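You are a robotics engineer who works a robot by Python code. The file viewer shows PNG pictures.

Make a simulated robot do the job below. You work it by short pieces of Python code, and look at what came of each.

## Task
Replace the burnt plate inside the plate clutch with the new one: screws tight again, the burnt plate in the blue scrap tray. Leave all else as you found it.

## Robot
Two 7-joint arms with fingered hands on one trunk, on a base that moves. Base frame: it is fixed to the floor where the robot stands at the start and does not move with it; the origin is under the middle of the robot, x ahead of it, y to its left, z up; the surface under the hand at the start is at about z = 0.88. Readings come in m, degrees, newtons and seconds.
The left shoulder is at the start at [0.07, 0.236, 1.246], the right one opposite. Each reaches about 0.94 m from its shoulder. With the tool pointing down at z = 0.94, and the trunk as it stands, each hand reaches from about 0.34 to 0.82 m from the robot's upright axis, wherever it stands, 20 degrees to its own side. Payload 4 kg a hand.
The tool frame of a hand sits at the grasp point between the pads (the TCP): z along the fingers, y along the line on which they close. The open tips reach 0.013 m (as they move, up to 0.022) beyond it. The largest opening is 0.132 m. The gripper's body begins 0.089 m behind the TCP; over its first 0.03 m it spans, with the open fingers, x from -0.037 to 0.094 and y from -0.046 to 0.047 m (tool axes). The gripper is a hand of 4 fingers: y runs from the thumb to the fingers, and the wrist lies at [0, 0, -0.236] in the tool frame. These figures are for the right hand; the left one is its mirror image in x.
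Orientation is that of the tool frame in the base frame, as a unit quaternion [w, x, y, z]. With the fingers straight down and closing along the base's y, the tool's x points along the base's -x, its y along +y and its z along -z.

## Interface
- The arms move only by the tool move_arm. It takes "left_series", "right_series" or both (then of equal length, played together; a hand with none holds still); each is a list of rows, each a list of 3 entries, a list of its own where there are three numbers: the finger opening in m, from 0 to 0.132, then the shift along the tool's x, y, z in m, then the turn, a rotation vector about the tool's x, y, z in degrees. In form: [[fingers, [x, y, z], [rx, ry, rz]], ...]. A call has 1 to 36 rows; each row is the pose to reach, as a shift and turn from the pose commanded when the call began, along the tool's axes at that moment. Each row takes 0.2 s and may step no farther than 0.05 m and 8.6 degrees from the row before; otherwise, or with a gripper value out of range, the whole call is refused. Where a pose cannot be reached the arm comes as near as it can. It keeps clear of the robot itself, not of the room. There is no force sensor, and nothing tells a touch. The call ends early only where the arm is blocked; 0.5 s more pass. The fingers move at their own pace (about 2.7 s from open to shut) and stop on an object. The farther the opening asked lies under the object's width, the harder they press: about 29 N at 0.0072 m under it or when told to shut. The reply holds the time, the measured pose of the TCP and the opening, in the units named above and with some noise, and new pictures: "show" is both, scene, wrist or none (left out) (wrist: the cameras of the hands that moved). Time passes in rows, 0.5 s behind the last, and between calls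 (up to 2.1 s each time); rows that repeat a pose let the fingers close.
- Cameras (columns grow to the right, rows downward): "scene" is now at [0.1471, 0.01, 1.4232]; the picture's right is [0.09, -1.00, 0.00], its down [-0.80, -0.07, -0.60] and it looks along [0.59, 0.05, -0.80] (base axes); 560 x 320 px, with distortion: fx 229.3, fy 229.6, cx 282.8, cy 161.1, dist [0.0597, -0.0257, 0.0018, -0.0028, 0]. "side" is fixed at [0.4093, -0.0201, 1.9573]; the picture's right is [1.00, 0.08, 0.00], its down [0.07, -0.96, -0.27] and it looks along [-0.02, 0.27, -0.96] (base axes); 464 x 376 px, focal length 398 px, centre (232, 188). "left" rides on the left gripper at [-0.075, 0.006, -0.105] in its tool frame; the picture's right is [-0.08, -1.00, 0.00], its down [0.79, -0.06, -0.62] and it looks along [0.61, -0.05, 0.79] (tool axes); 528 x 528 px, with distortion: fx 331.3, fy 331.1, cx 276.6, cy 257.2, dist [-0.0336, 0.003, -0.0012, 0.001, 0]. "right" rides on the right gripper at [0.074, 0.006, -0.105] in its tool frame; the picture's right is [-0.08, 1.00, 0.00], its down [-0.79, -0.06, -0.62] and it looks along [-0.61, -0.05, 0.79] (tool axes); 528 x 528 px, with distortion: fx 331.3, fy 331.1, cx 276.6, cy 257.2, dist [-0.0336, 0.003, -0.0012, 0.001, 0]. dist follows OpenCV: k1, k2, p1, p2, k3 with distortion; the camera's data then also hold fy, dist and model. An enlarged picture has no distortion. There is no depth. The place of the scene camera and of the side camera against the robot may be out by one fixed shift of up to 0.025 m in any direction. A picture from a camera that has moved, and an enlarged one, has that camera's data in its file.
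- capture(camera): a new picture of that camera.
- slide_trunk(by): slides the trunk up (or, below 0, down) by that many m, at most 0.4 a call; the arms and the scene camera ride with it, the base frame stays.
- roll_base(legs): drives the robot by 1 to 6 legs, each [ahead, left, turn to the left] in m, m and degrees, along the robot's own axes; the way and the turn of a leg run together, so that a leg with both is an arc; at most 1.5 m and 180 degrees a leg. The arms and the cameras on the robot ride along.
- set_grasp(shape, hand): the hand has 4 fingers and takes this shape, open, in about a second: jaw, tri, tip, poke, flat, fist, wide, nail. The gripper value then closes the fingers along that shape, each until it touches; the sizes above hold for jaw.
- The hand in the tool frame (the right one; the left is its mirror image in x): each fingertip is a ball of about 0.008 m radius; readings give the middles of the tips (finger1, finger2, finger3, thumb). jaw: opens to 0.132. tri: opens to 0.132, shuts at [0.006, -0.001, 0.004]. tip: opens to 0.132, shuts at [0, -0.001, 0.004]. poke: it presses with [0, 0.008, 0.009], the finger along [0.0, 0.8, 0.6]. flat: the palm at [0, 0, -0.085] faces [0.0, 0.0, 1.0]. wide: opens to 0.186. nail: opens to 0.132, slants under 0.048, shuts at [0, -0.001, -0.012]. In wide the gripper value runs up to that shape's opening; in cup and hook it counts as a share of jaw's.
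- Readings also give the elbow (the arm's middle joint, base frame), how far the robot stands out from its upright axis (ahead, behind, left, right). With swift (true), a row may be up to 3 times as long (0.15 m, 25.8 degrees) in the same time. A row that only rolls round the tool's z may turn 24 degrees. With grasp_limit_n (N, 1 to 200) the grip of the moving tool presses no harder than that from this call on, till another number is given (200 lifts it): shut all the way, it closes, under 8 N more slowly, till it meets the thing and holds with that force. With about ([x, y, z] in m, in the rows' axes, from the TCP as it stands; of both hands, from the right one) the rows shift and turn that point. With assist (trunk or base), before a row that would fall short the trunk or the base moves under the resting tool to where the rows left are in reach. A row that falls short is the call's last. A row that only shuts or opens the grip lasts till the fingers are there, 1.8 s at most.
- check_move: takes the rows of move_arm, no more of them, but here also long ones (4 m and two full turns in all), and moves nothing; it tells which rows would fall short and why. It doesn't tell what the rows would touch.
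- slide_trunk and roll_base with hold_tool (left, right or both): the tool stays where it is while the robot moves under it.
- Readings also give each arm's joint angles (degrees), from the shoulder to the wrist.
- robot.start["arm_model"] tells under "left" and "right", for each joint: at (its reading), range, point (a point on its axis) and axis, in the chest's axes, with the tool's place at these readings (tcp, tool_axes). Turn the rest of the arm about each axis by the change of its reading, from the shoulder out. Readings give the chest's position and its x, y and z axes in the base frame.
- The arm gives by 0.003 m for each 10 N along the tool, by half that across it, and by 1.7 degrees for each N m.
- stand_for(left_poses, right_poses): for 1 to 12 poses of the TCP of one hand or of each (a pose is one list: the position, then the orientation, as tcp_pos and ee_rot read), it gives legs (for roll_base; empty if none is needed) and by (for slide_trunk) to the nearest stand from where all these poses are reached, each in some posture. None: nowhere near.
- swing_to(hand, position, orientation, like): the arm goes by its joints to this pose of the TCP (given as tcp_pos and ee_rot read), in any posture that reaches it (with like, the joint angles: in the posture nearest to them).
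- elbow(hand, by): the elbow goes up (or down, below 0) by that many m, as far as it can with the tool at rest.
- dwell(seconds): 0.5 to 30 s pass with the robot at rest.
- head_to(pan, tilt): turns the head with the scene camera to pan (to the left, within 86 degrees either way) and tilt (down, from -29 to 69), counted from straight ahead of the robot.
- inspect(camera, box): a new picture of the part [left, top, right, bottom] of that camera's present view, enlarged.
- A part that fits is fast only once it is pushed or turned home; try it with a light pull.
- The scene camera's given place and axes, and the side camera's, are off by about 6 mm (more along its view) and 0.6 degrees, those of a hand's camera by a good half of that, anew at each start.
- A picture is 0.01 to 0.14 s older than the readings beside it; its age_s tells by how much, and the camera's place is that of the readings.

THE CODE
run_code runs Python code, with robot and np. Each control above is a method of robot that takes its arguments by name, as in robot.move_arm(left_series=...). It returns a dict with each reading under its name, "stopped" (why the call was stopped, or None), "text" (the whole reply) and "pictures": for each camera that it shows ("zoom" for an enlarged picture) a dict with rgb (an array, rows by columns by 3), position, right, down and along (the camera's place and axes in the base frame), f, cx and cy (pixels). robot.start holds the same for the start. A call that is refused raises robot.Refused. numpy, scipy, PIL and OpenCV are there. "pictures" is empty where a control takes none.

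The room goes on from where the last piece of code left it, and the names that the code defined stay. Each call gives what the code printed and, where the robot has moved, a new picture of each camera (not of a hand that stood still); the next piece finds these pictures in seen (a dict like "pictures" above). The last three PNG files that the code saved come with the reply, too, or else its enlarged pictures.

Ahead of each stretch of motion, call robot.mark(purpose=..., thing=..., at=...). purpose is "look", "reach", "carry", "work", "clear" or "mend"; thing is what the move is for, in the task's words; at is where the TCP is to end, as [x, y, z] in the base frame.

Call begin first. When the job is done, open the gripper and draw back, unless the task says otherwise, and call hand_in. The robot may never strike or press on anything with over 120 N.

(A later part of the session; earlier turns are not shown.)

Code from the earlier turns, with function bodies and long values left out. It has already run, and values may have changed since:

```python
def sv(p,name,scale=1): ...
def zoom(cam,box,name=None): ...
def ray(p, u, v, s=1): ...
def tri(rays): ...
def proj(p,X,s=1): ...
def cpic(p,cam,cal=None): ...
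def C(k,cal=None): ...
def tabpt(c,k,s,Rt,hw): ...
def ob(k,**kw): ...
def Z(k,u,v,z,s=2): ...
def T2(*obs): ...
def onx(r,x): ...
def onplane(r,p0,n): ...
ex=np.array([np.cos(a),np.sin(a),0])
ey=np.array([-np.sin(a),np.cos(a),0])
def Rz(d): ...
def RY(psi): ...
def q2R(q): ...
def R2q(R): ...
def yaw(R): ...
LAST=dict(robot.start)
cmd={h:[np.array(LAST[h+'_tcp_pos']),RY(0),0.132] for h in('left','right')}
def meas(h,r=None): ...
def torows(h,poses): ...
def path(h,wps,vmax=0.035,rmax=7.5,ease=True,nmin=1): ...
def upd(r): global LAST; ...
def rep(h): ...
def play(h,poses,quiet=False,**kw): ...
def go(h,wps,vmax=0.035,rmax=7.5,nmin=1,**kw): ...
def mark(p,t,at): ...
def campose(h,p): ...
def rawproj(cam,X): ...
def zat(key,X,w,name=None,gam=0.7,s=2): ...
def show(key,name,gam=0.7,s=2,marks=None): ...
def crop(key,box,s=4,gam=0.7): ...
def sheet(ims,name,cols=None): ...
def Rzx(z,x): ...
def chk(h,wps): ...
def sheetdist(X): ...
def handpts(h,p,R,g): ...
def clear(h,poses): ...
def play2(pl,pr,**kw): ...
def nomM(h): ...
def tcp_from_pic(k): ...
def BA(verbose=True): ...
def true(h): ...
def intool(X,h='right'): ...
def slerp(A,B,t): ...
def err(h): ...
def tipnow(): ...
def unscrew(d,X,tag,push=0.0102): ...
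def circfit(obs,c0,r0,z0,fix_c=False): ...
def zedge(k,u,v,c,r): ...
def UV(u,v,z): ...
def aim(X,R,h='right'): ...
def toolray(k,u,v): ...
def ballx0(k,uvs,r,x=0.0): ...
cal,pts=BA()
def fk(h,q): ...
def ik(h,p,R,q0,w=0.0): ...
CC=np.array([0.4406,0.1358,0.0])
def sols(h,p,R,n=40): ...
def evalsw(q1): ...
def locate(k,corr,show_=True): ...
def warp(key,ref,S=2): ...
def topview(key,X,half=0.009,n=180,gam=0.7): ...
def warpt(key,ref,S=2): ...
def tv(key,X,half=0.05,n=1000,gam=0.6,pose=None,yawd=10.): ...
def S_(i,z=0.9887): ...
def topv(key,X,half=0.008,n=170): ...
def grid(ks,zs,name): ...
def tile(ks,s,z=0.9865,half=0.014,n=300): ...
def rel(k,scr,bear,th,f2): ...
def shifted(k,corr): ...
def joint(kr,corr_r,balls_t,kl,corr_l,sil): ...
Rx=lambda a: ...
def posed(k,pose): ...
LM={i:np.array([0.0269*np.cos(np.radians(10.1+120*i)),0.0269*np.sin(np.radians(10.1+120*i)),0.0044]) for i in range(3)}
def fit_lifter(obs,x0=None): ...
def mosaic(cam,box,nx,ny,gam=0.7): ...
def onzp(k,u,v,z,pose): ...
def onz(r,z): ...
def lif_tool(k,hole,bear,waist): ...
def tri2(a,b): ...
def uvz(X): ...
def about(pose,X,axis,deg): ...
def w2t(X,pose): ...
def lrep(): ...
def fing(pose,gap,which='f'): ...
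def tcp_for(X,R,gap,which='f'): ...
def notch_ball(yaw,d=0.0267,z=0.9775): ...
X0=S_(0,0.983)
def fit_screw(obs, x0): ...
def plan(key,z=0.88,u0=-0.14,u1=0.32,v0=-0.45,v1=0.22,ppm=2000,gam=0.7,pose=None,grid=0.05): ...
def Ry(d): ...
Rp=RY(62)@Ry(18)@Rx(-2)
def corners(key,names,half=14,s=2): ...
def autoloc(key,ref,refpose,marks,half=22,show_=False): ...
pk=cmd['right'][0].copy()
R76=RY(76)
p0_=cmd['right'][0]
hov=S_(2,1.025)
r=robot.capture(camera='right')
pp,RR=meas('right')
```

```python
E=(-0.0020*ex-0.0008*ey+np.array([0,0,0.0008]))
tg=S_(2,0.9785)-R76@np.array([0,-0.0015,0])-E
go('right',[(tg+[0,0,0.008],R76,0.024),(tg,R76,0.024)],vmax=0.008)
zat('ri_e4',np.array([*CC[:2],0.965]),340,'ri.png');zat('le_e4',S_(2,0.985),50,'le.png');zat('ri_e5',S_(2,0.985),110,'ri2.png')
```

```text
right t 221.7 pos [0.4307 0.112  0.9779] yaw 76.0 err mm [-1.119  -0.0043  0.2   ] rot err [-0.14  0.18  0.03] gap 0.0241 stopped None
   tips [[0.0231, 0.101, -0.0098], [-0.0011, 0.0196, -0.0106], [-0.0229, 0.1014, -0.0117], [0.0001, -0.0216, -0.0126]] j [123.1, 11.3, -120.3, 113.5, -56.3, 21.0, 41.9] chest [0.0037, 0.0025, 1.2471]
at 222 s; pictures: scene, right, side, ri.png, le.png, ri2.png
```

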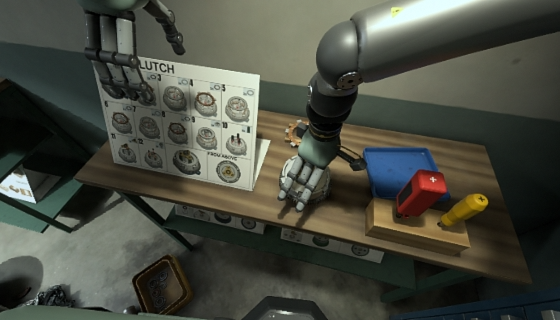

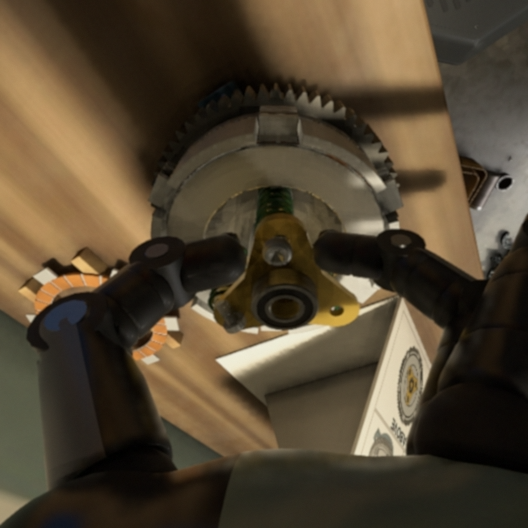

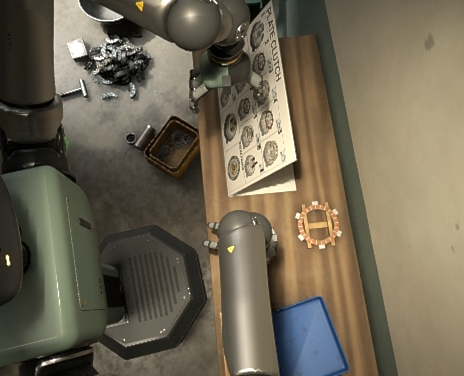

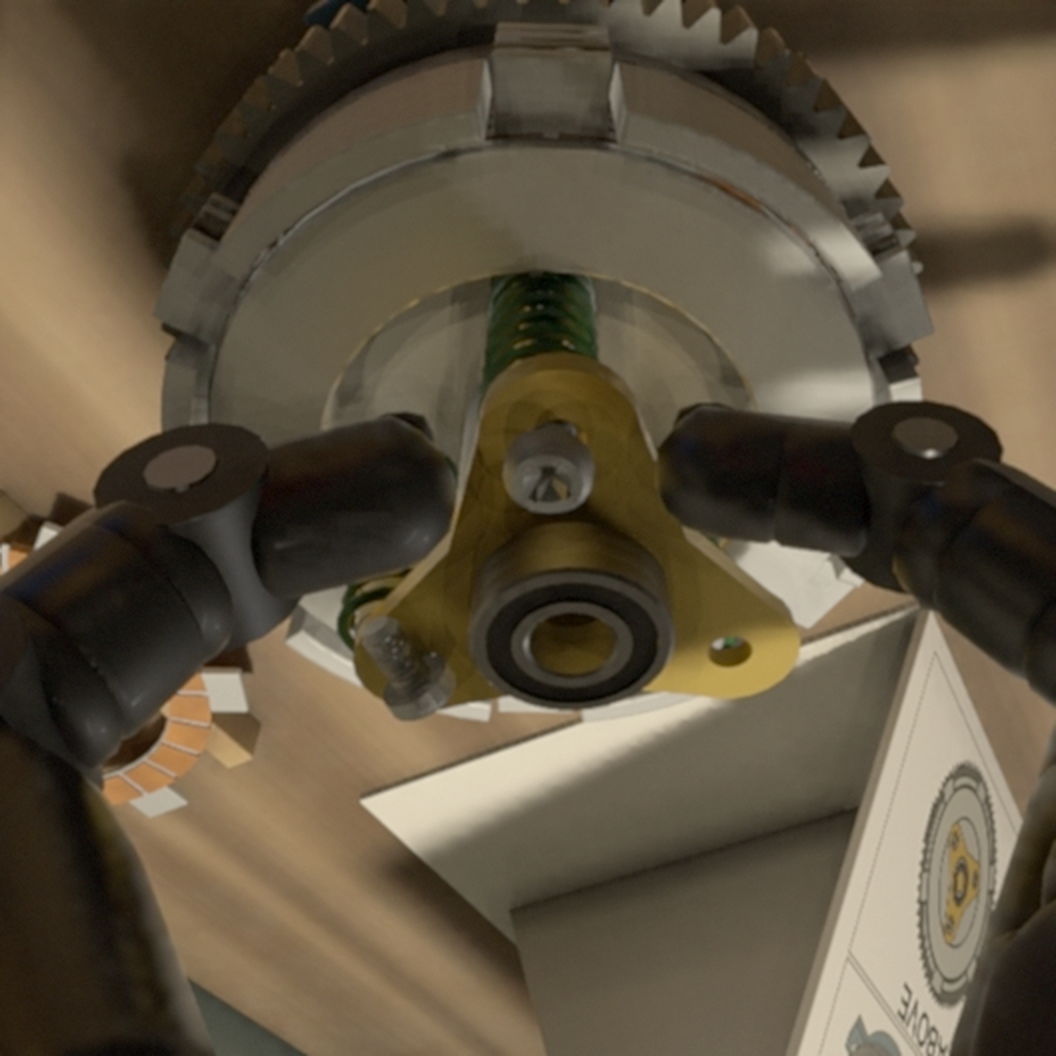

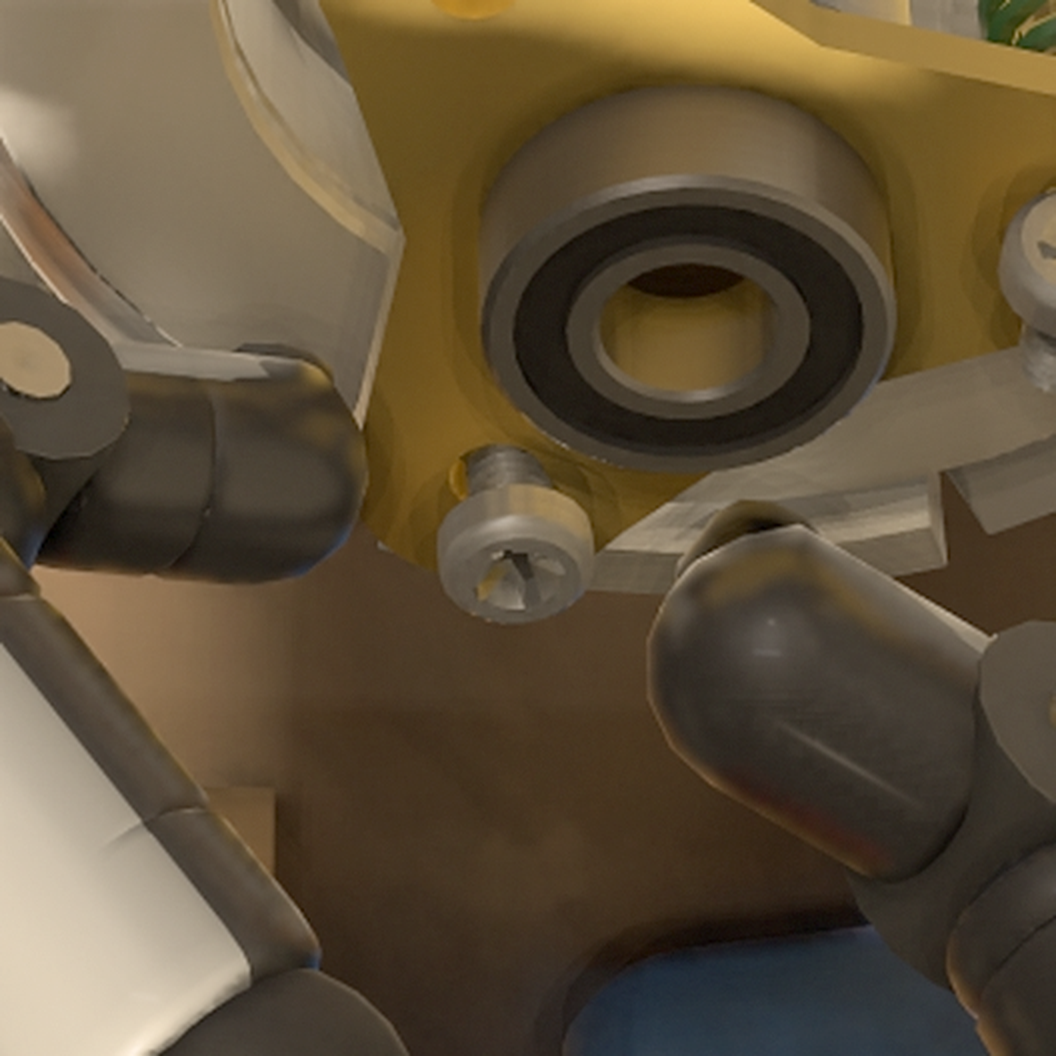

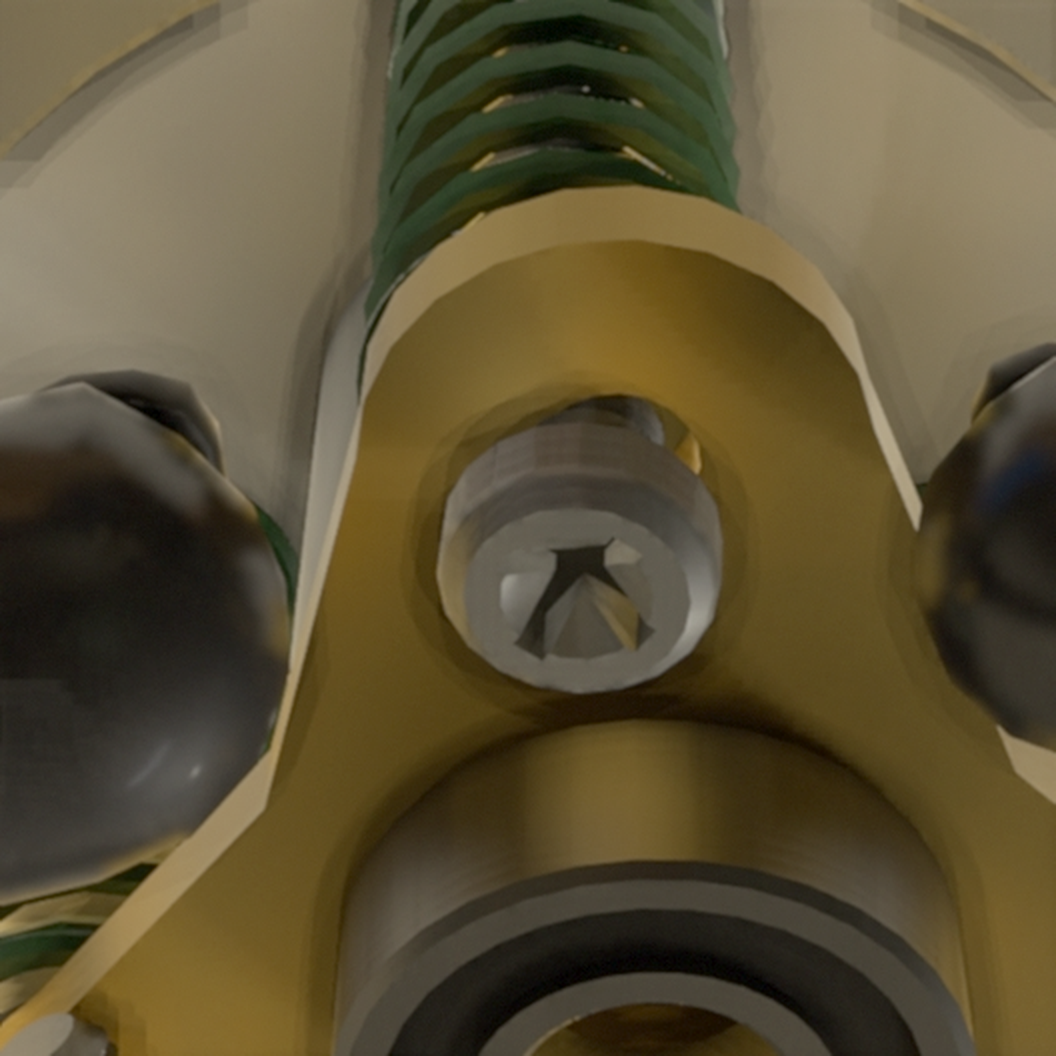

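```python
pose=locate('ri_e4',[(S_(2,0.9887),549,485),(pts['T3m'],934,332),(pts['T3p'],907,250),(pts['T4m'],610,47),(pts['T4p'],494,44),(pts['T5m'],183,234),(pts['T5p'],155,318),(pts['T1m'],499,710)])
print(uvz(pose[0]),uvz(cmd['right'][0]));print('err',uvz(CC+pose[0]-cmd['right'][0]))
print('head top in tool',np.round(w2t(S_(2,0.9887),pose)*1000,1))
for nm,(u,v) in dict(tn=(221,445),tn2=(185,382),fn=(975,410),fn2=(995,365)).items():
    o,d=toolray('ri_e5',u,v)
    for xx in(0,0.003): T=o+d*(xx-o[0])/d[0];print(nm,np.round(T*1000,1),uvz(pose[0]+pose[1]@T))
qr=posed('ri_e5',pose);ql=C('le_e4')
print('fn',[(uvz(X_),np.round(w2t(X_,pose)*1000,1),e) for X_,e in[tri2(ray(qr,975,410,2),ray(ql,330,378,2))]])
print('tn',[(uvz(X_),np.round(w2t(X_,pose)*1000,1),e) for X_,e in[tri2(ray(qr,221,445,2),ray(ql,690,545,2))]])
print('head',[(uvz(X_),np.round(w2t(X_,pose)*1000,1),e) for X_,e in[tri2(ray(qr,577,592,2),ray(ql,513,577,2))]])
```

```text
locate: shift mm [ 1.7954 -0.274  -0.7782] yaw -0.19 res [-2.  -3.   3.3 -2.7  1.7 -2.5  1.7  5.7 -0.8  6.   0.5 -1.3 -4.7 -3.9  0.8  0.8]
[-14.2 -22.6 976.8] [-12.8 -21.9 977.7]
err [-1.4 -0.7 -0.9]
head top in tool [  0.4  -1.  -11.9]
tn [  0.  -15.6  -0.2] [  0.  -29.  976.9]
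tn [  3.  -14.8  -4.6] [ -1.9 -31.4 981.3]
tn2 [  0.  -17.6   4.7] [  1.8 -29.8 972.1]
tn2 [  3.  -16.7   0.1] [ -0.2 -32.1 976.6]
fn [ 0.  15.1 -0.9] [-28.  -16.4 977.8]
fn [ 3.  14.7 -5.3] [-28.8 -19.3 982.1]
fn2 [ 0.  16.2  2.2] [-29.  -15.9 974.6]
fn2 [ 3.  15.7 -2.3] [-29.8 -18.9 979.1]
fn [(array([-27.8, -16.4, 977.8]), array([-0.1, 14.9, -0.9]), 0.22)]
tn [(array([ -1.2, -30.3, 979.3]), array([  1.7, -15.1,  -2.6]), 0.1)]
head [(array([-14.1, -23.8, 989.4]), array([  1.1,  -0.6, -12.7]), 0.37)]
at 222 s; pictures: none, as the robot has not moved
```

```python
Rn=R76@Rx(-3)
tg=cmd['right'][0]+np.array([0,0,0.0026])+R76@np.array([0.0005,0.0006,0])
mark('work','last screw: pull it from its post',tg+[0,0,0.006])
play('right',[(tg,Rn,0.024),(tg,Rn,0.024),(tg,Rn,0.0),(tg,Rn,0.0),(tg,Rn,0.0),(tg,Rn,0.0)],grasp_limit_n=12)
zat('le_e6',S_(2,0.985),50,'le.png');zat('ri_e6',S_(2,0.985),110,'ri2.png')
```

```text
right t 224.5 pos [0.4303 0.1118 0.982 ] yaw 76.1 err mm [-0.8159  0.1357  1.7   ] rot err [-0.03  0.11  0.1 ] gap 0.0057 stopped None
   tips [[0.0228, 0.0909, -0.0025], [0.0001, 0.0087, -0.011], [-0.023, 0.0939, -0.0054], [-0.0003, -0.0135, -0.013]] j [122.7, 12.8, -120.2, 112.4, -55.8, 23.5, 40.0] chest [0.0034, 0.0025, 1.2471]
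at 225 s; pictures: scene, right, side, le.png, ri2.png
```

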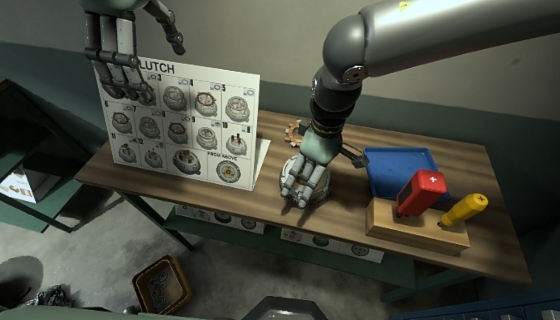

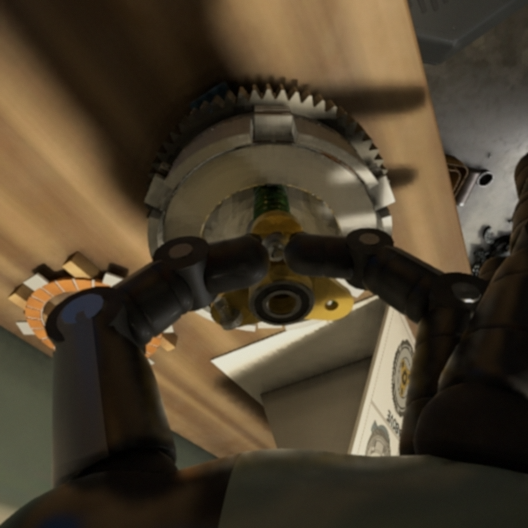

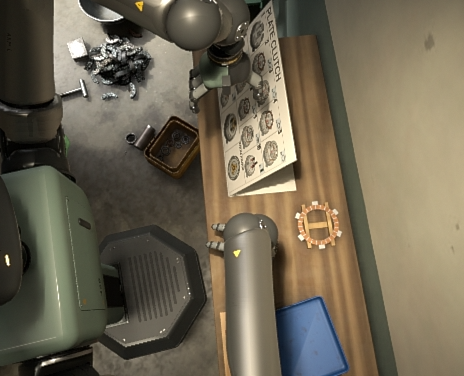

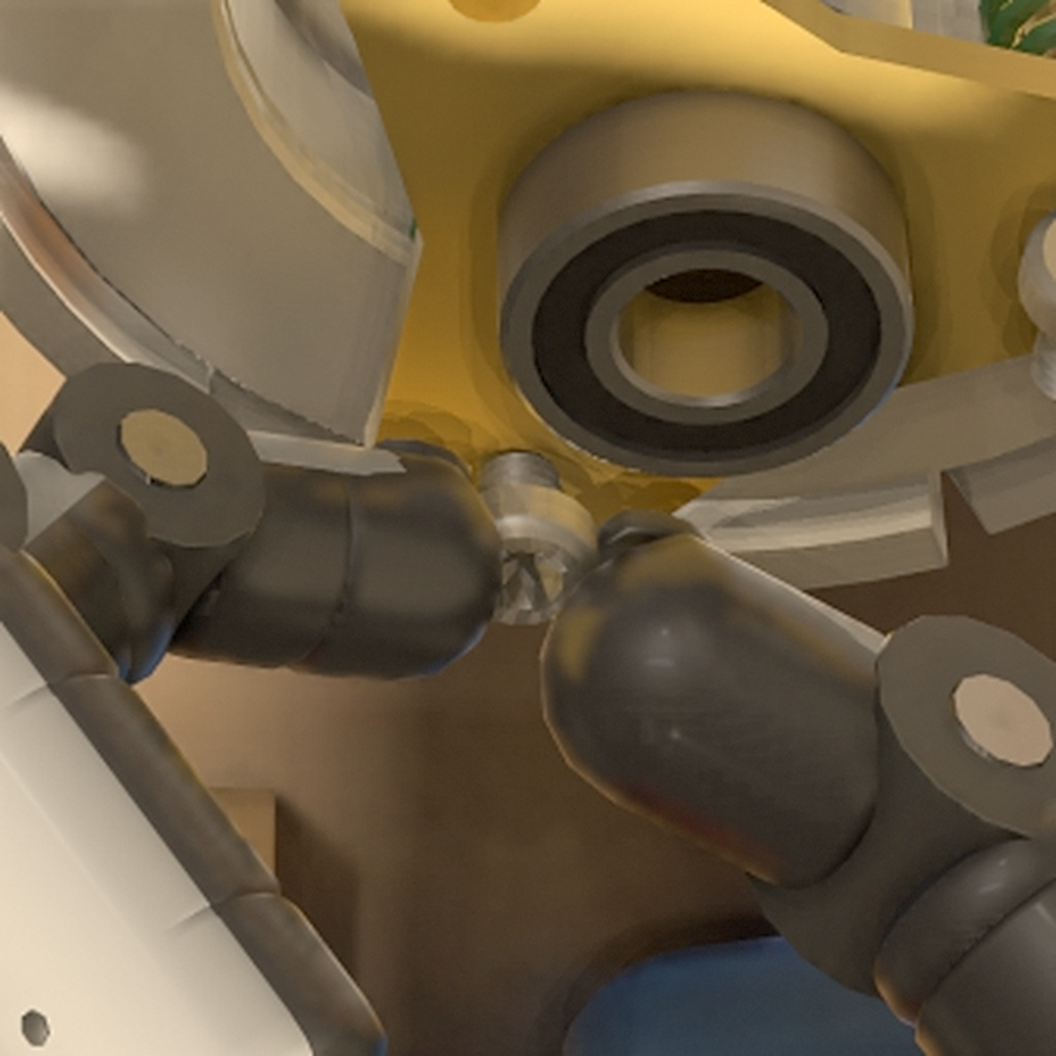

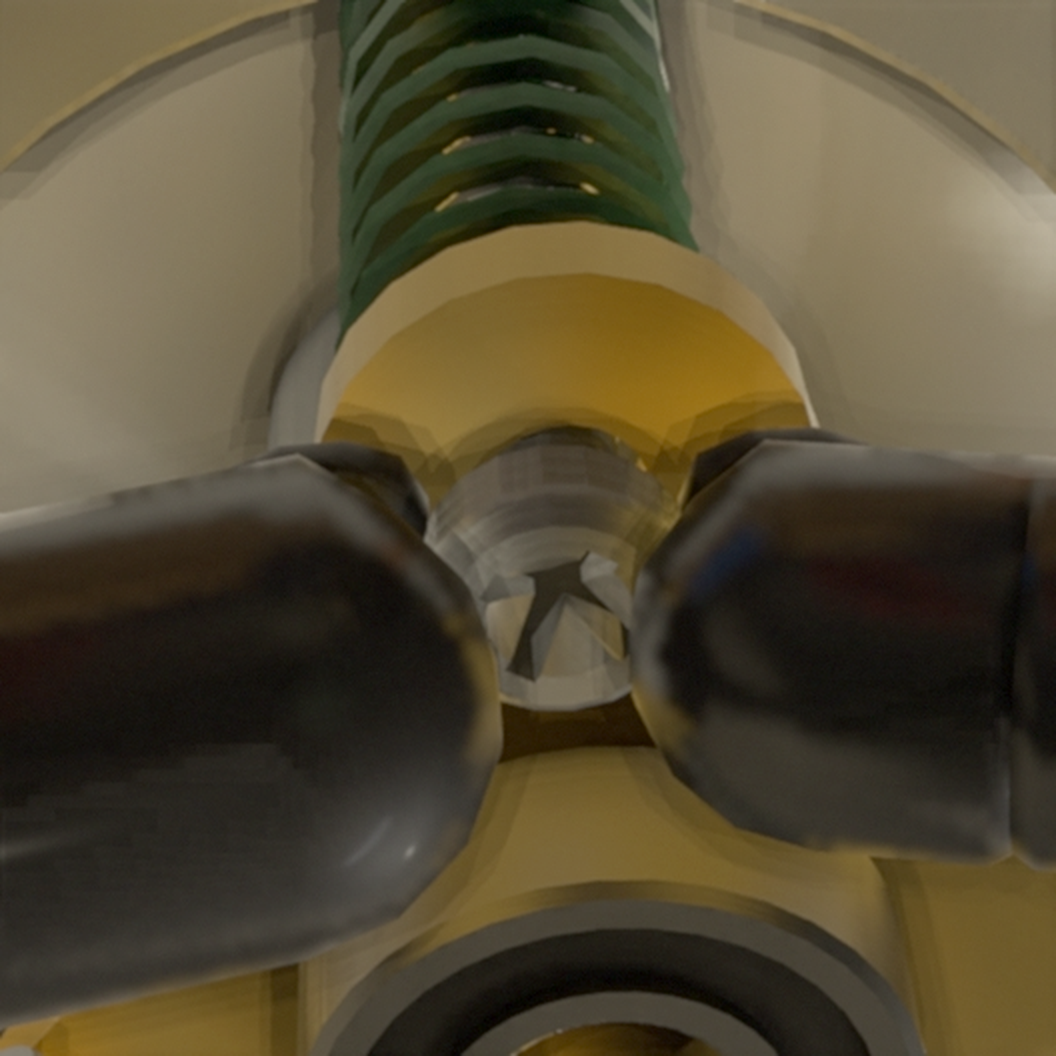

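```python
tg=cmd['right'][0].copy()
play('right',[(tg+[0,0,dz],Rn,0.0) for dz in(0.002,0.004,0.006)])
zat('le_e7',S_(2,0.985),50,'le.png');zat('ri_e7',S_(2,0.99),110,'ri2.png')
```

```text
right t 225.6 pos [0.4313 0.1126 0.987 ] yaw 76.1 err mm [0.1841 0.9357 0.7   ] rot err [-0.03  0.11  0.1 ] gap 0.0017 stopped None
   tips [[0.0226, 0.0906, -0.0042], [0.0, 0.0043, -0.014], [-0.0234, 0.0929, -0.0039], [0.0004, -0.0113, -0.0136]] j [123.2, 13.1, -119.8, 112.5, -56.1, 24.2, 40.0] chest [0.0038, 0.0024, 1.2471]
at 226 s; pictures: scene, right, side, le.png, ri2.png
```

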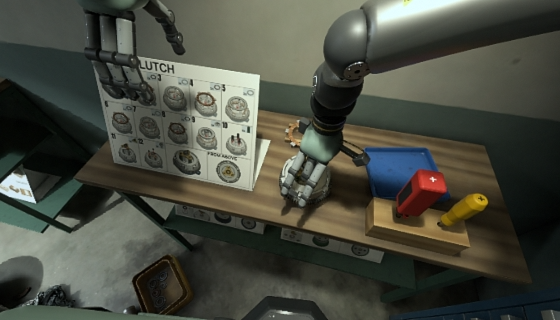

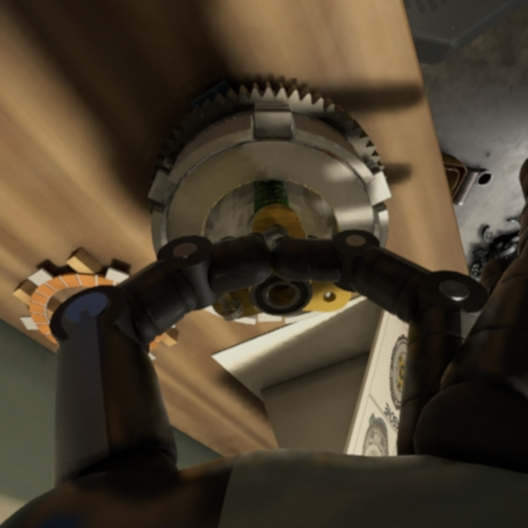

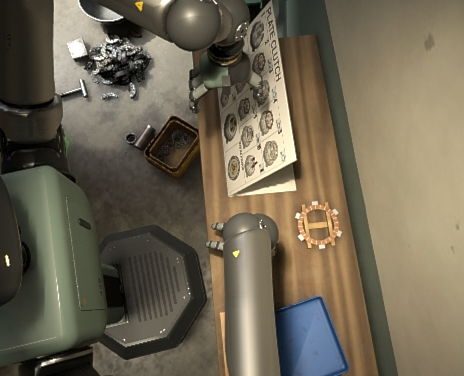

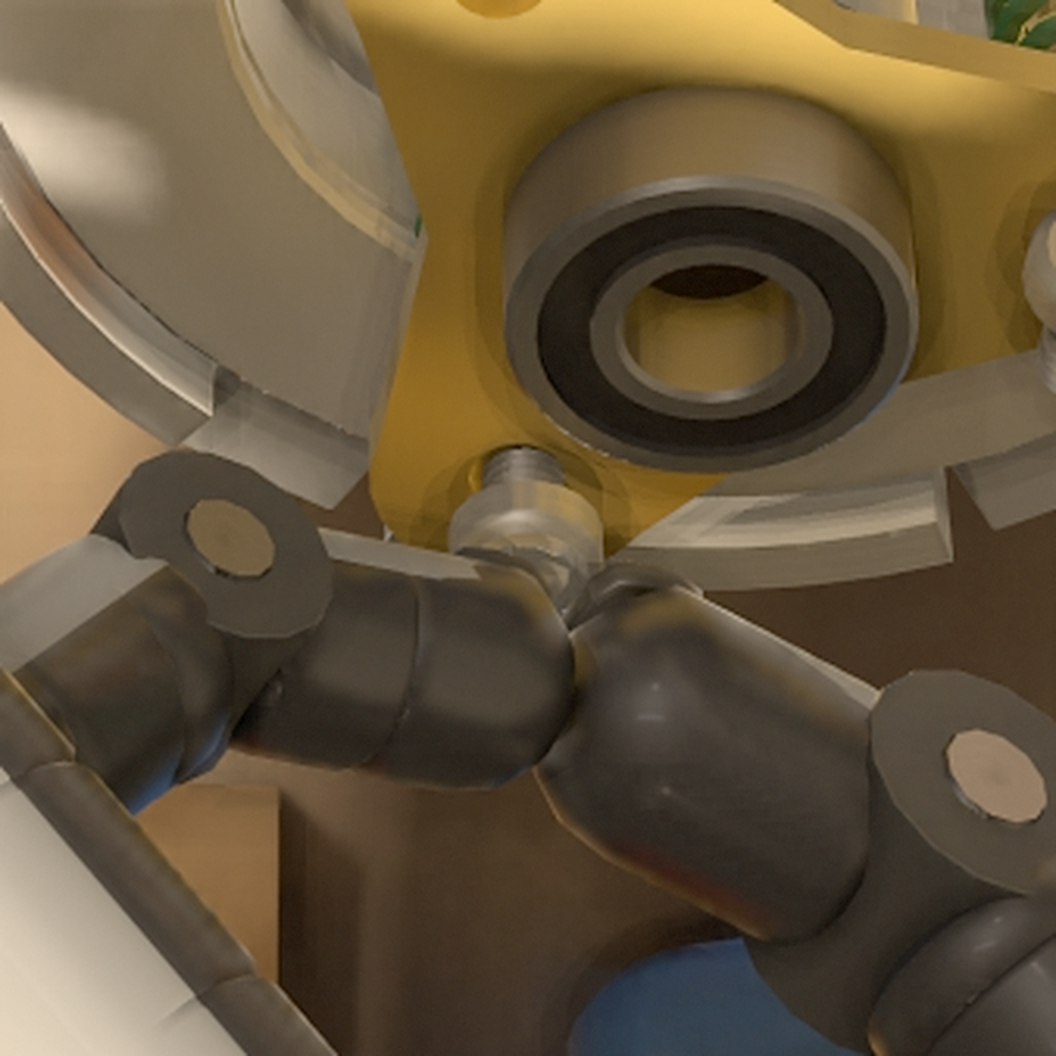

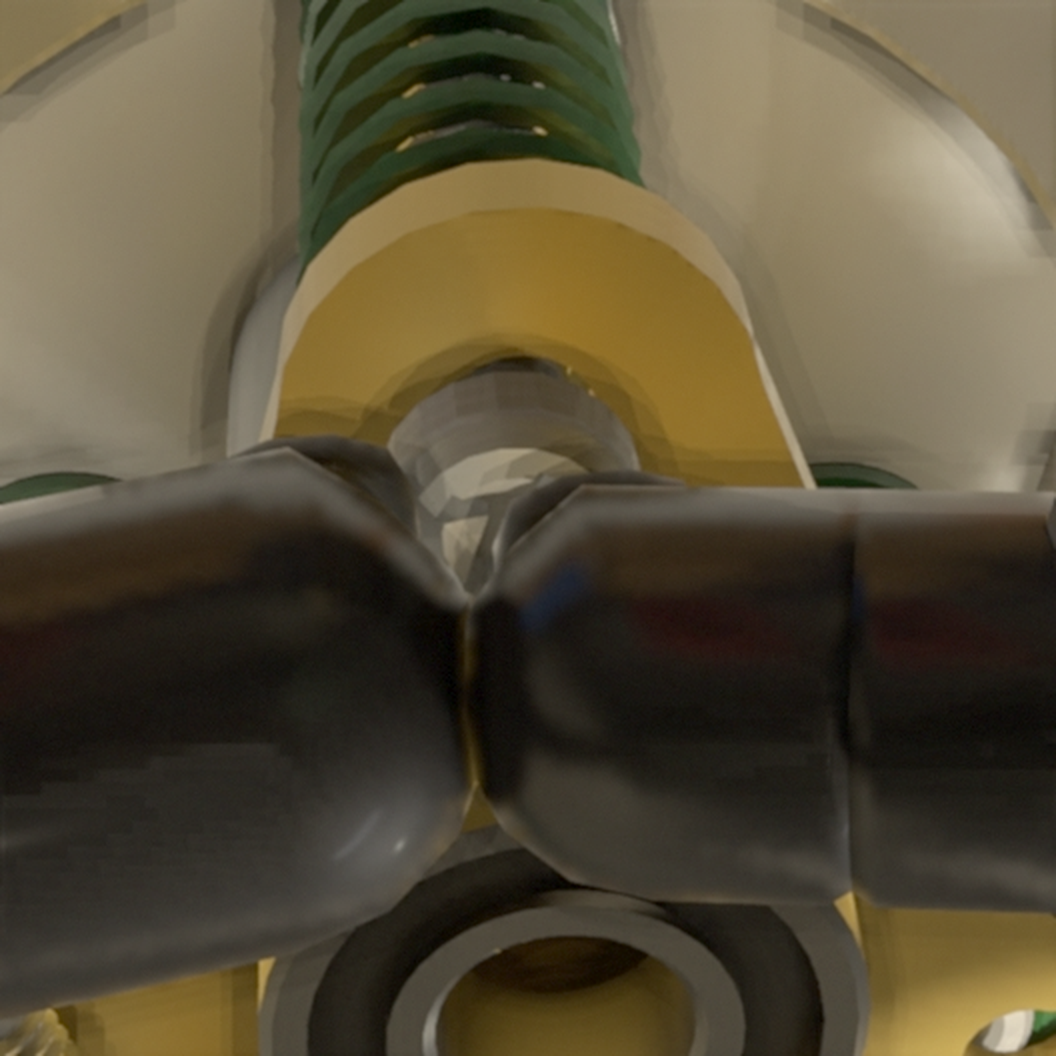

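```python
pose_e4=pose
q4=posed('ri_e4',pose_e4)
h1=onz(ray(q4,730,650,2),0.9793);bb=onz(ray(q4,572,637,2),0.9893);print(uvz(h1),uvz(bb),uvz(Z('le_e7',712,330,0.9893)),uvz(Z('le_e4',688,328,0.9893)))
Lc=Z('le_e7',712,330,0.9893)*0.5+bb*0.5
ad=S_(2,0)-Lc;ad[2]=0;print('arm len',np.linalg.norm(ad),'az',np.degrees(np.arctan2(ad[1],ad[0])));ad/=np.linalg.norm(ad)
psiA=np.degrees(np.arctan2(ad[1],ad[0]))+180;print(psiA)
Rv=RY(psiA)@Rx(-5)
NB=np.array([0,-0.001,-0.0116])
Pm=S_(2,0.9655)-ad*0.0080
E=(-0.0015*ex-0.0007*ey+np.array([0,0,0.0]))
tv_=Pm-Rv@NB-E
for g_ in(0.034,0.016):
    f_=tv_+E+Rv@np.array([0,g_/2+0.0076,-0.0106]);t_=tv_+E+Rv@np.array([0,-g_/2-0.0096,-0.0126])
    print(g_,uvz(f_),uvz(t_),[np.round([np.linalg.norm((b-X_)[:2])*1000 for X_ in (S_(0),S_(1),S_(2),CC)],1) for b in(f_,t_)])
```

```text
[-19.   23.9 979.3] [ -4.1   0.8 989.3] [ -2.6   0.6 989.3] [ -4.2   0.7 989.3]
arm len 0.026045299158311244 az -102.74939751777968
77.25060248222032
0.034 [-33.9  -6.  966.7] [ 13.3 -25.8 964.3] [array([61.1, 35.7, 26.8, 34.4]), array([29.2, 55.9, 26.8, 29.1])]
0.016 [-25.6  -9.5 966. ] [  5.  -22.4 965. ] [array([53.4, 35. , 18.4, 27.4]), array([31.3, 49.3, 18.4, 22.9])]
at 226 s; pictures: none, as the robot has not moved
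```

```python
p0_=cmd['right'][0].copy()
mark('reach','lifter plate: fingertips under its arm',tv_)
rows=[(p0_+[0,0,0.002],Rn,0.012),(p0_+[0,0,0.003],Rn,0.024),(p0_+[0,0,0.003],Rn,0.035),(p0_+(tv_-p0_)*[.6,.6,0]+[0,0,0.002],Rv,0.035),(p0_+(tv_-p0_)*[1,1,0],Rv,0.035)]
z0=p0_[2]
for t in(0.2,0.45,0.7,0.9,1.0): rows.append((np.array([tv_[0],tv_[1],z0+(tv_[2]-z0)*t]),Rv,0.035))
play('right',rows,grasp_limit_n=200)
zat('le_f1',S_(2,0.975),90,'le.png');zat('ri_f1',np.array([*CC[:2],0.965]),380,'ri.png')
```

```text
right t 228.8 pos [0.431  0.1187 0.9548] yaw 76.8 err mm [-1.6072 -1.0018  0.7687] rot err [-0.26 -0.08 -0.4 ] gap 0.0338 stopped None
   tips [[0.0229, 0.1026, -0.012], [0.0001, 0.0259, -0.0102], [-0.0228, 0.1029, -0.012], [0.0001, -0.0269, -0.012]] j [118.7, 12.0, -121.2, 109.8, -54.5, 22.4, 37.5] chest [0.0039, 0.0026, 1.2471]
at 229 s; pictures: scene, right, side, le.png, ri.png
```

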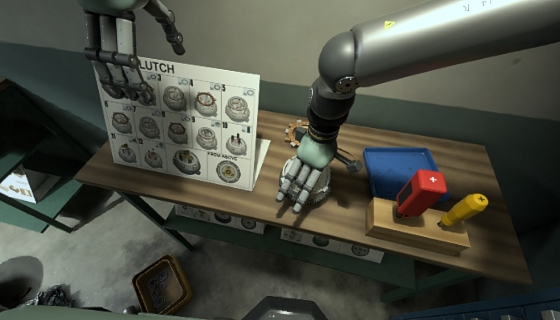

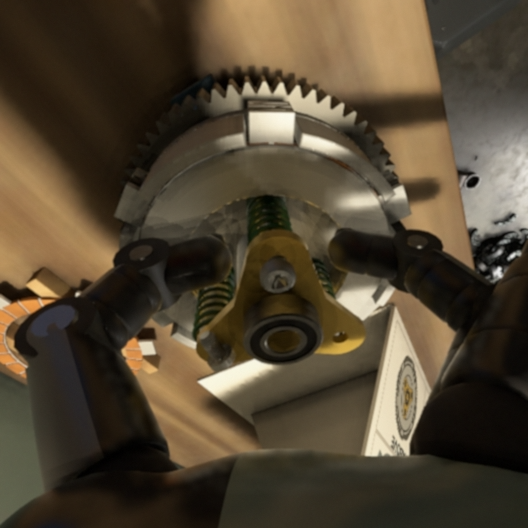

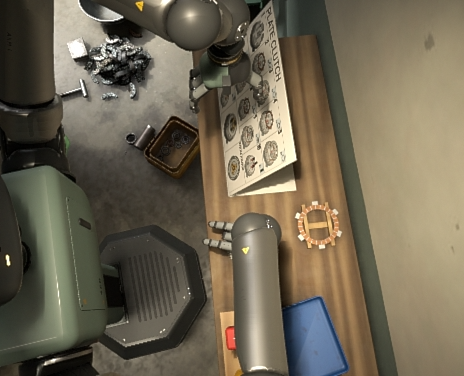

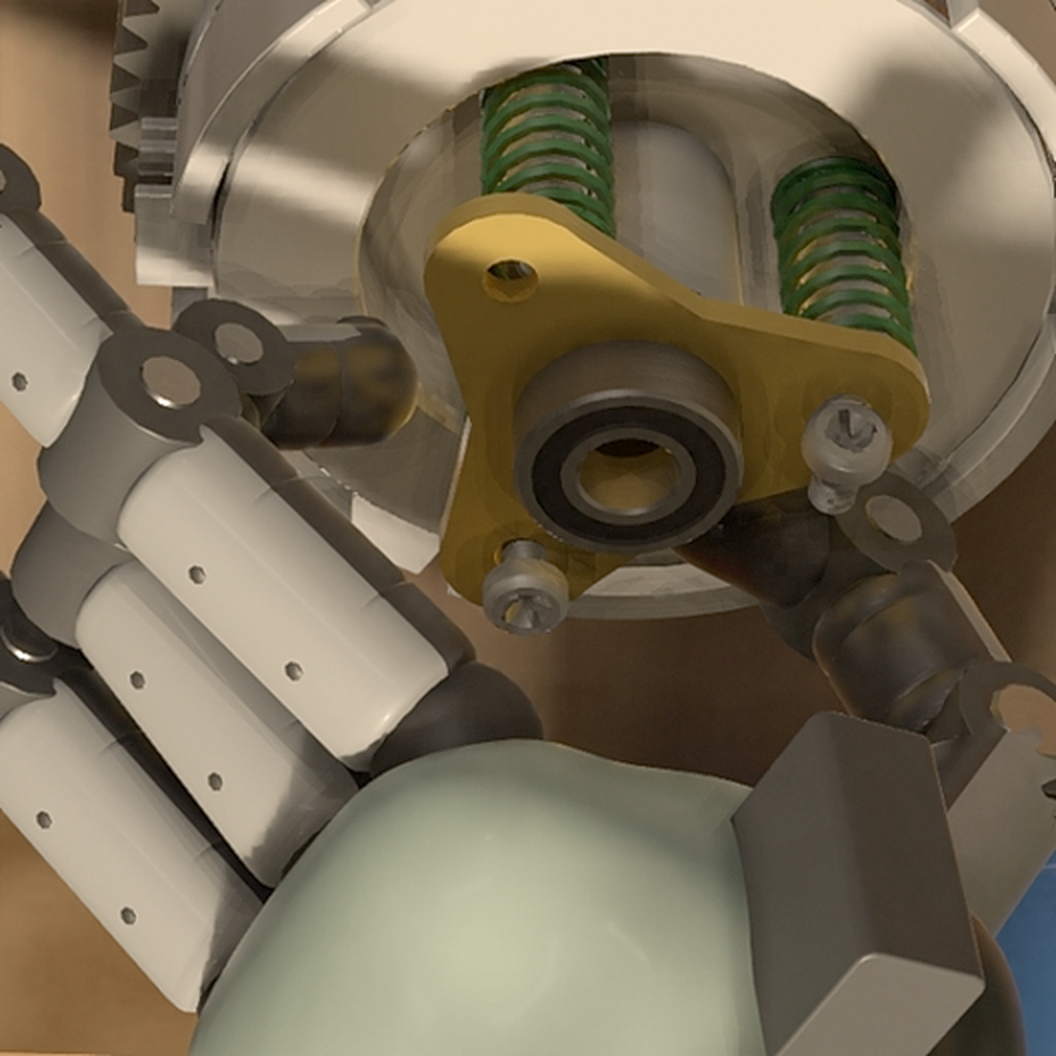

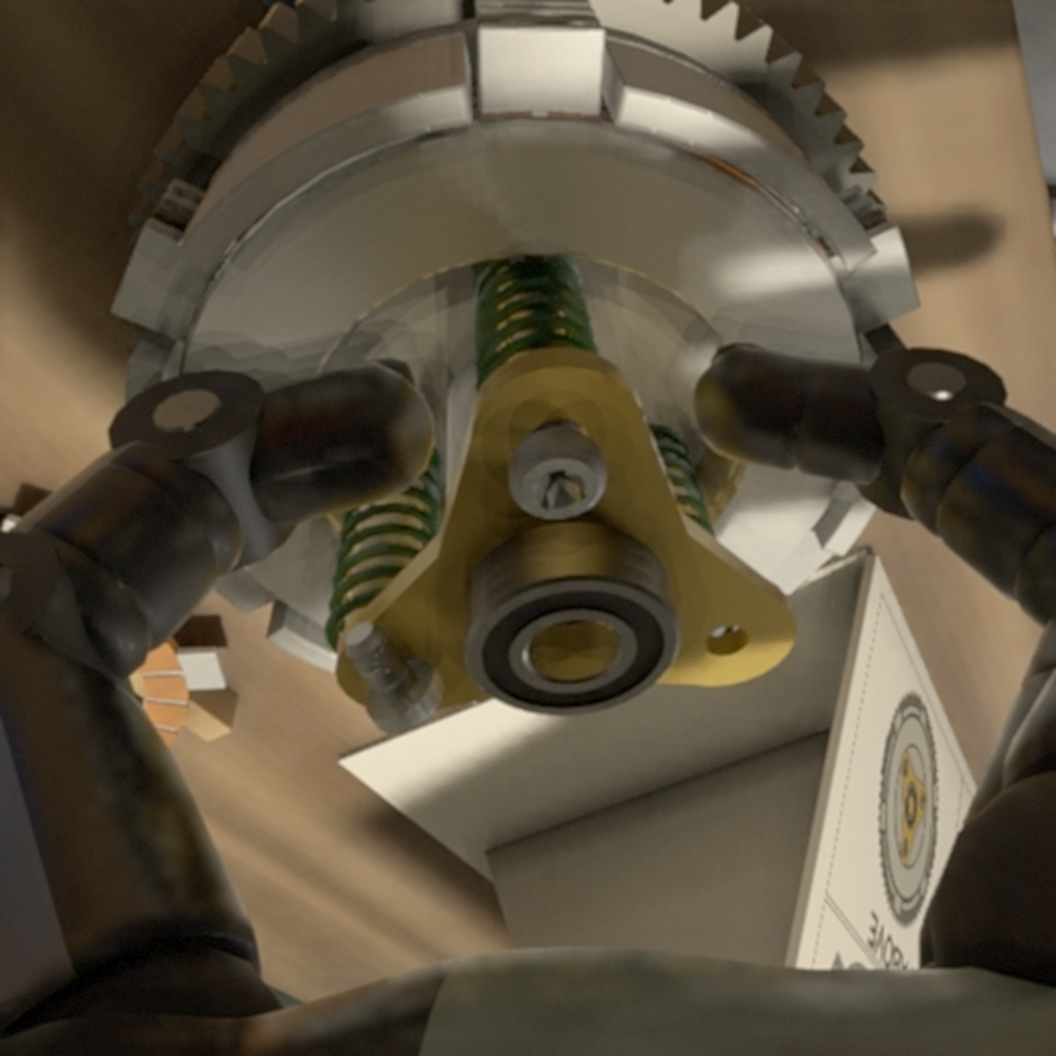

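```python
pose=locate('ri_f1',[(S_(2,0.9887),561,492),(pts['T3m'],920,305),(pts['T3p'],896,225),(pts['T4m'],604,28),(pts['T4p'],478,25),(pts['T5m'],147,221),(pts['T5p'],110,313)])
print(uvz(pose[0]),uvz(cmd['right'][0]));print('err',uvz(CC+pose[0]-cmd['right'][0]))
for t in LAST['right_fingertips'][1::2]: print(uvz(pose[0]+pose[1]@np.array(t)))
```

```text
locate: shift mm [ 0.6919 -0.8128  1.1621] yaw -0.02 res [-1.4 -2.9  1.4  0.2  1.3  0.5  0.1  0.7  0.9  0.9 -2.4  3.1  0.6 -2.2]
[-13.4 -15.7 955.3] [-10.7 -14.5 954. ]
err [-2.7 -1.2  1.2]
[-36.3  -6.  967.7]
[ 12.2 -26.7 964.8]
at 229 s; pictures: none, as the robot has not moved
```

```python
t1=cmd['right'][0]+0.001*ex+0.0003*ey+[0,0,-0.0012]
Rv=RY(psiA)@Rx(-4)
mark('work','lifter plate: lift its arm to draw the last screw',t1+[0,0,0.012])
rows=[(t1,Rv,0.031),(t1,Rv,0.024),(t1,Rv,0.017),(t1,Rv,0.017)]+[(t1+[0,0,dz],Rv,0.017) for dz in(0.002,0.004,0.006,0.008,0.0095,0.011)]
play('right',rows)
zat('le_f2',S_(2,0.98),70,'le.png');zat('ri_f2',np.array([*CC[:2],0.97]),380,'ri.png')
```

```text
right t 231.7 pos [0.4312 0.1209 0.965 ] yaw 77.0 err mm [-2.3399  0.7291  1.1687] rot err [ 0.04  0.07 -0.25] gap 0.0171 stopped None
   tips [[0.0229, 0.1026, -0.012], [-0.0001, 0.0169, -0.0093], [-0.0231, 0.1019, -0.0121], [0.0005, -0.0188, -0.0121]] j [120.8, 11.5, -121.2, 110.4, -54.4, 23.2, 38.5] chest [0.0044, 0.0023, 1.2442]
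at 232 s; pictures: scene, right, side, le.png, ri.png
```

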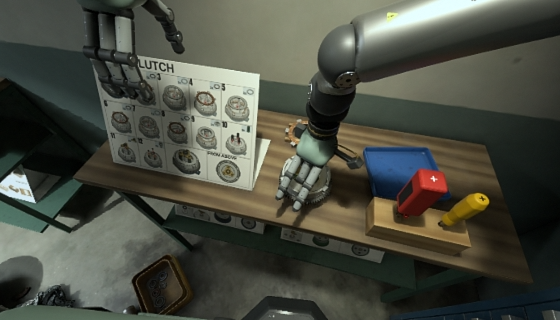

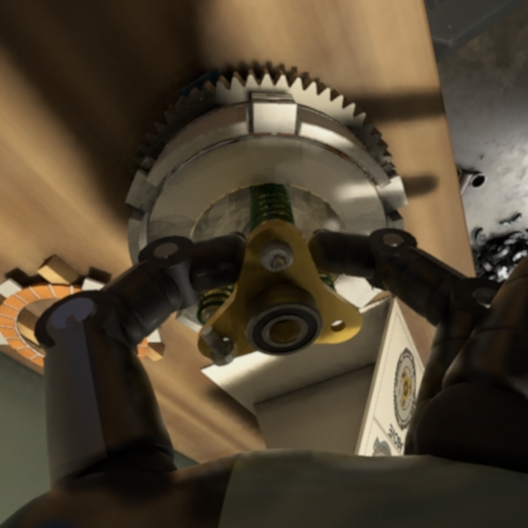

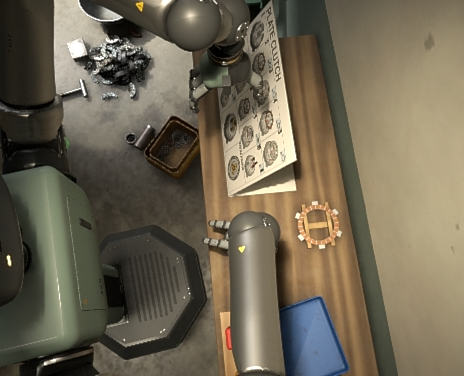

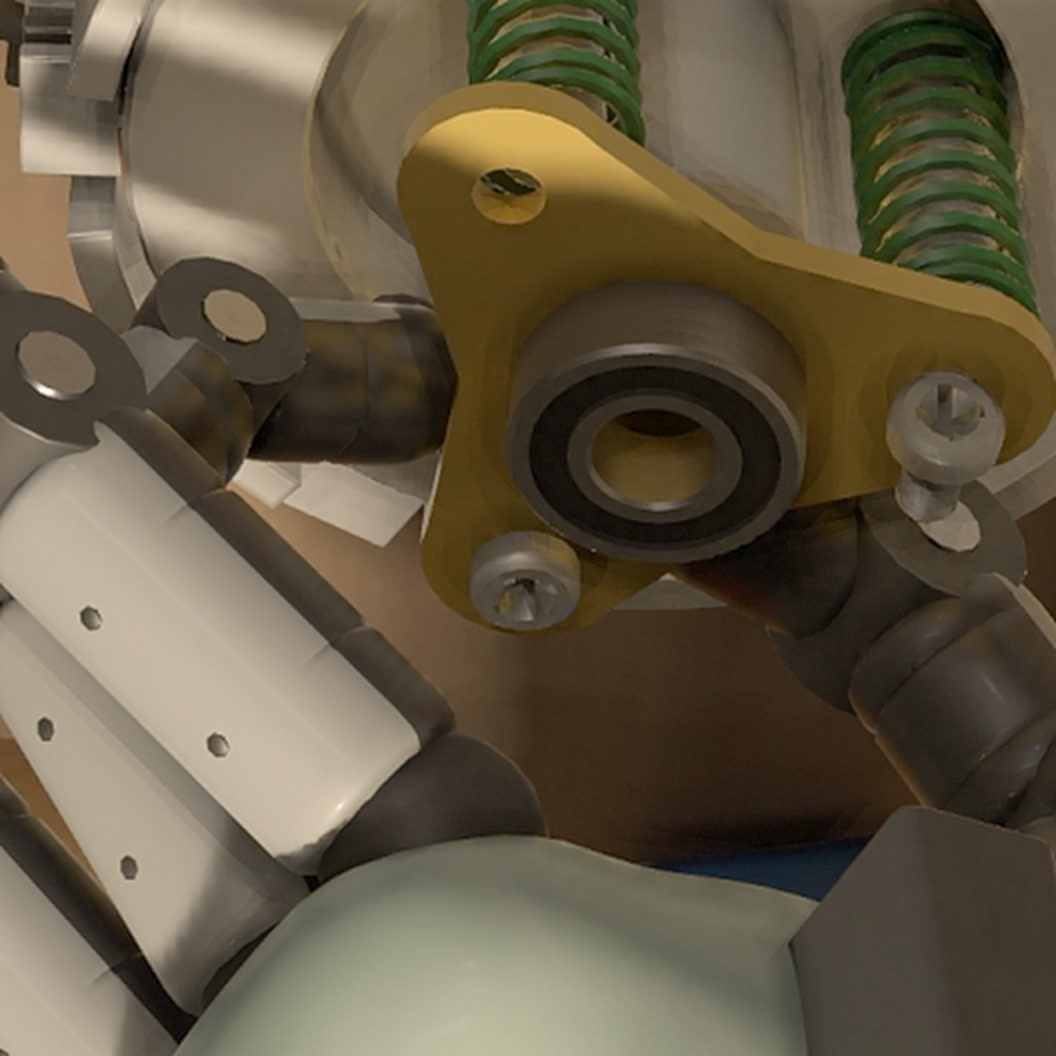

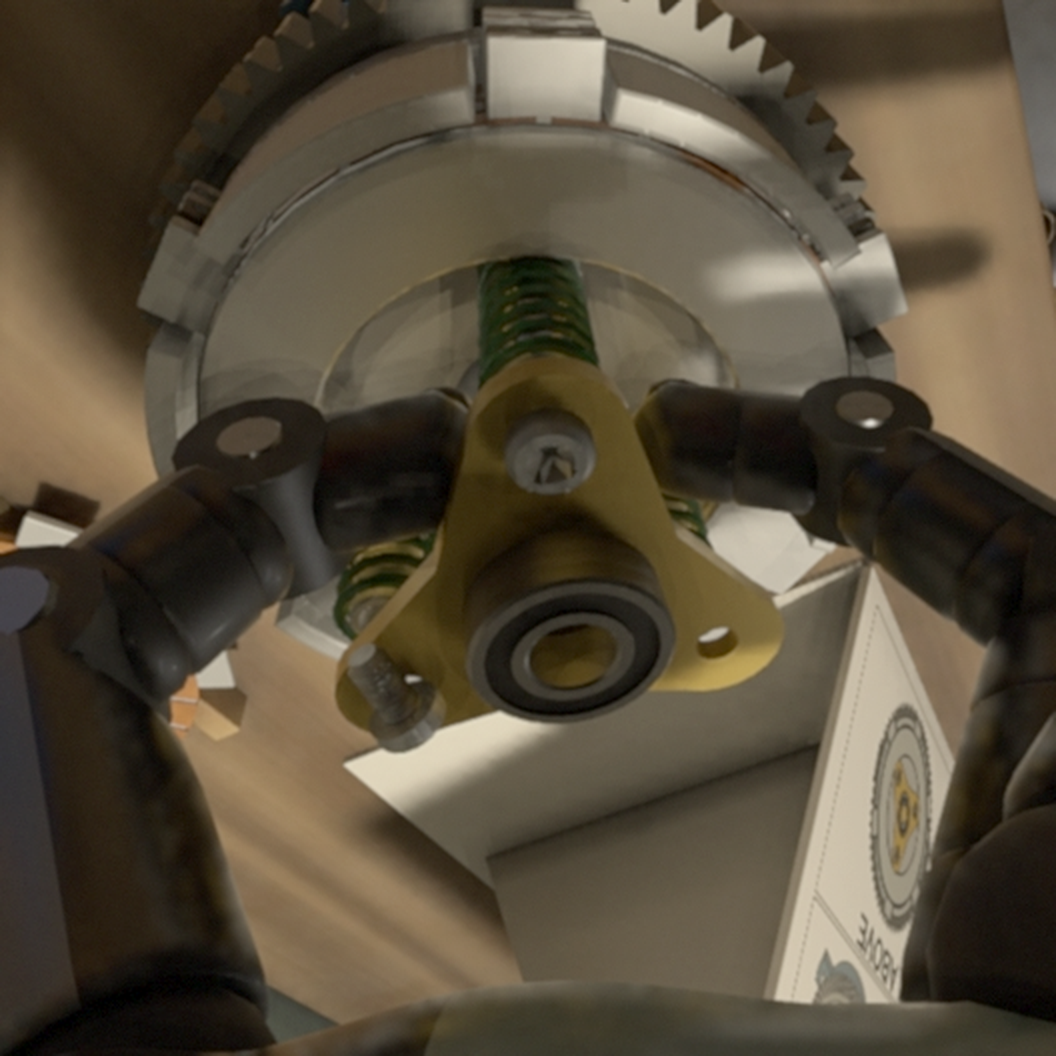

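```python
pose=locate('ri_f2',[(pts['T3m'],907,310),(pts['T3p'],886,232),(pts['T4m'],606,38),(pts['T4p'],486,35),(pts['T5m'],172,221),(pts['T5p'],137,305)])
print(uvz(pose[0]),uvz(cmd['right'][0]));print('err',uvz(CC+pose[0]-cmd['right'][0]))
qr=posed('ri_f2',pose);ql=C('le_f2')
obs=[(qr,'b',572,655,1),(qr,'h1',717,642,1),(qr,2,554,466,1),(ql,'b',655,458,0.4),(ql,'h1',510,196,0.4),(ql,2,524,596,0.4)]
pL,QL=fit_lifter(obs);lrep()
print('S2',[(uvz(X_),e) for X_,e in[tri2(ray(qr,554,466,2),ray(ql,524,596,2))]])
a_=QL@LM['h2']/np.linalg.norm(LM['h2']);b_=np.cross(QL[:,2],a_)
for t in LAST['right_fingertips'][1::2]:
    X_=pose[0]+pose[1]@np.array(t);print(uvz(X_),np.round(np.array([a_,b_,QL[:,2]])@(X_-pL)*1000,1),np.linalg.norm((X_-S_(2))[:2]))
```

```text
locate: shift mm [ 0.8503 -1.2338 -0.5391] yaw 0.07 res [ 1.6  0.1 -1.1 -0.3 -1.   0.7  1.  -0.1 -1.   0.2  0.6 -0.8]
[-11.9 -15.9 964.4] [ -9.7 -14.2 963.8]
err [-2.3 -1.7  0.6]
res [ 0.4 -0.   0.7 -1.1  1.4 -0.1  1.8  1.   0.9  1.1  2.  -0.8]
[ -2.1   0.8 984.9] [-0.3093 -4.7598  5.6989] tilt 4.7678648731782225 normal uv -0.08162849130775718 0.015669923622982373
h0 [ 24.6   3.6 987. ]
h1 [-17.8  22.6 983.3]
h2 [-13.2 -23.7 984.4]
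b [ -2.9   1.  994.9]
S2 [(array([-13.7, -23.8, 988.9]), 0.29)]
[-26.9  -9.5 974.9] [ 19.7 -19.   -8.1] 0.019314177700033415
[  5.9 -24.  975.2] [ 19.5  16.7 -10.7] 0.019308583127306298
at 232 s; pictures: none, as the robot has not moved
```

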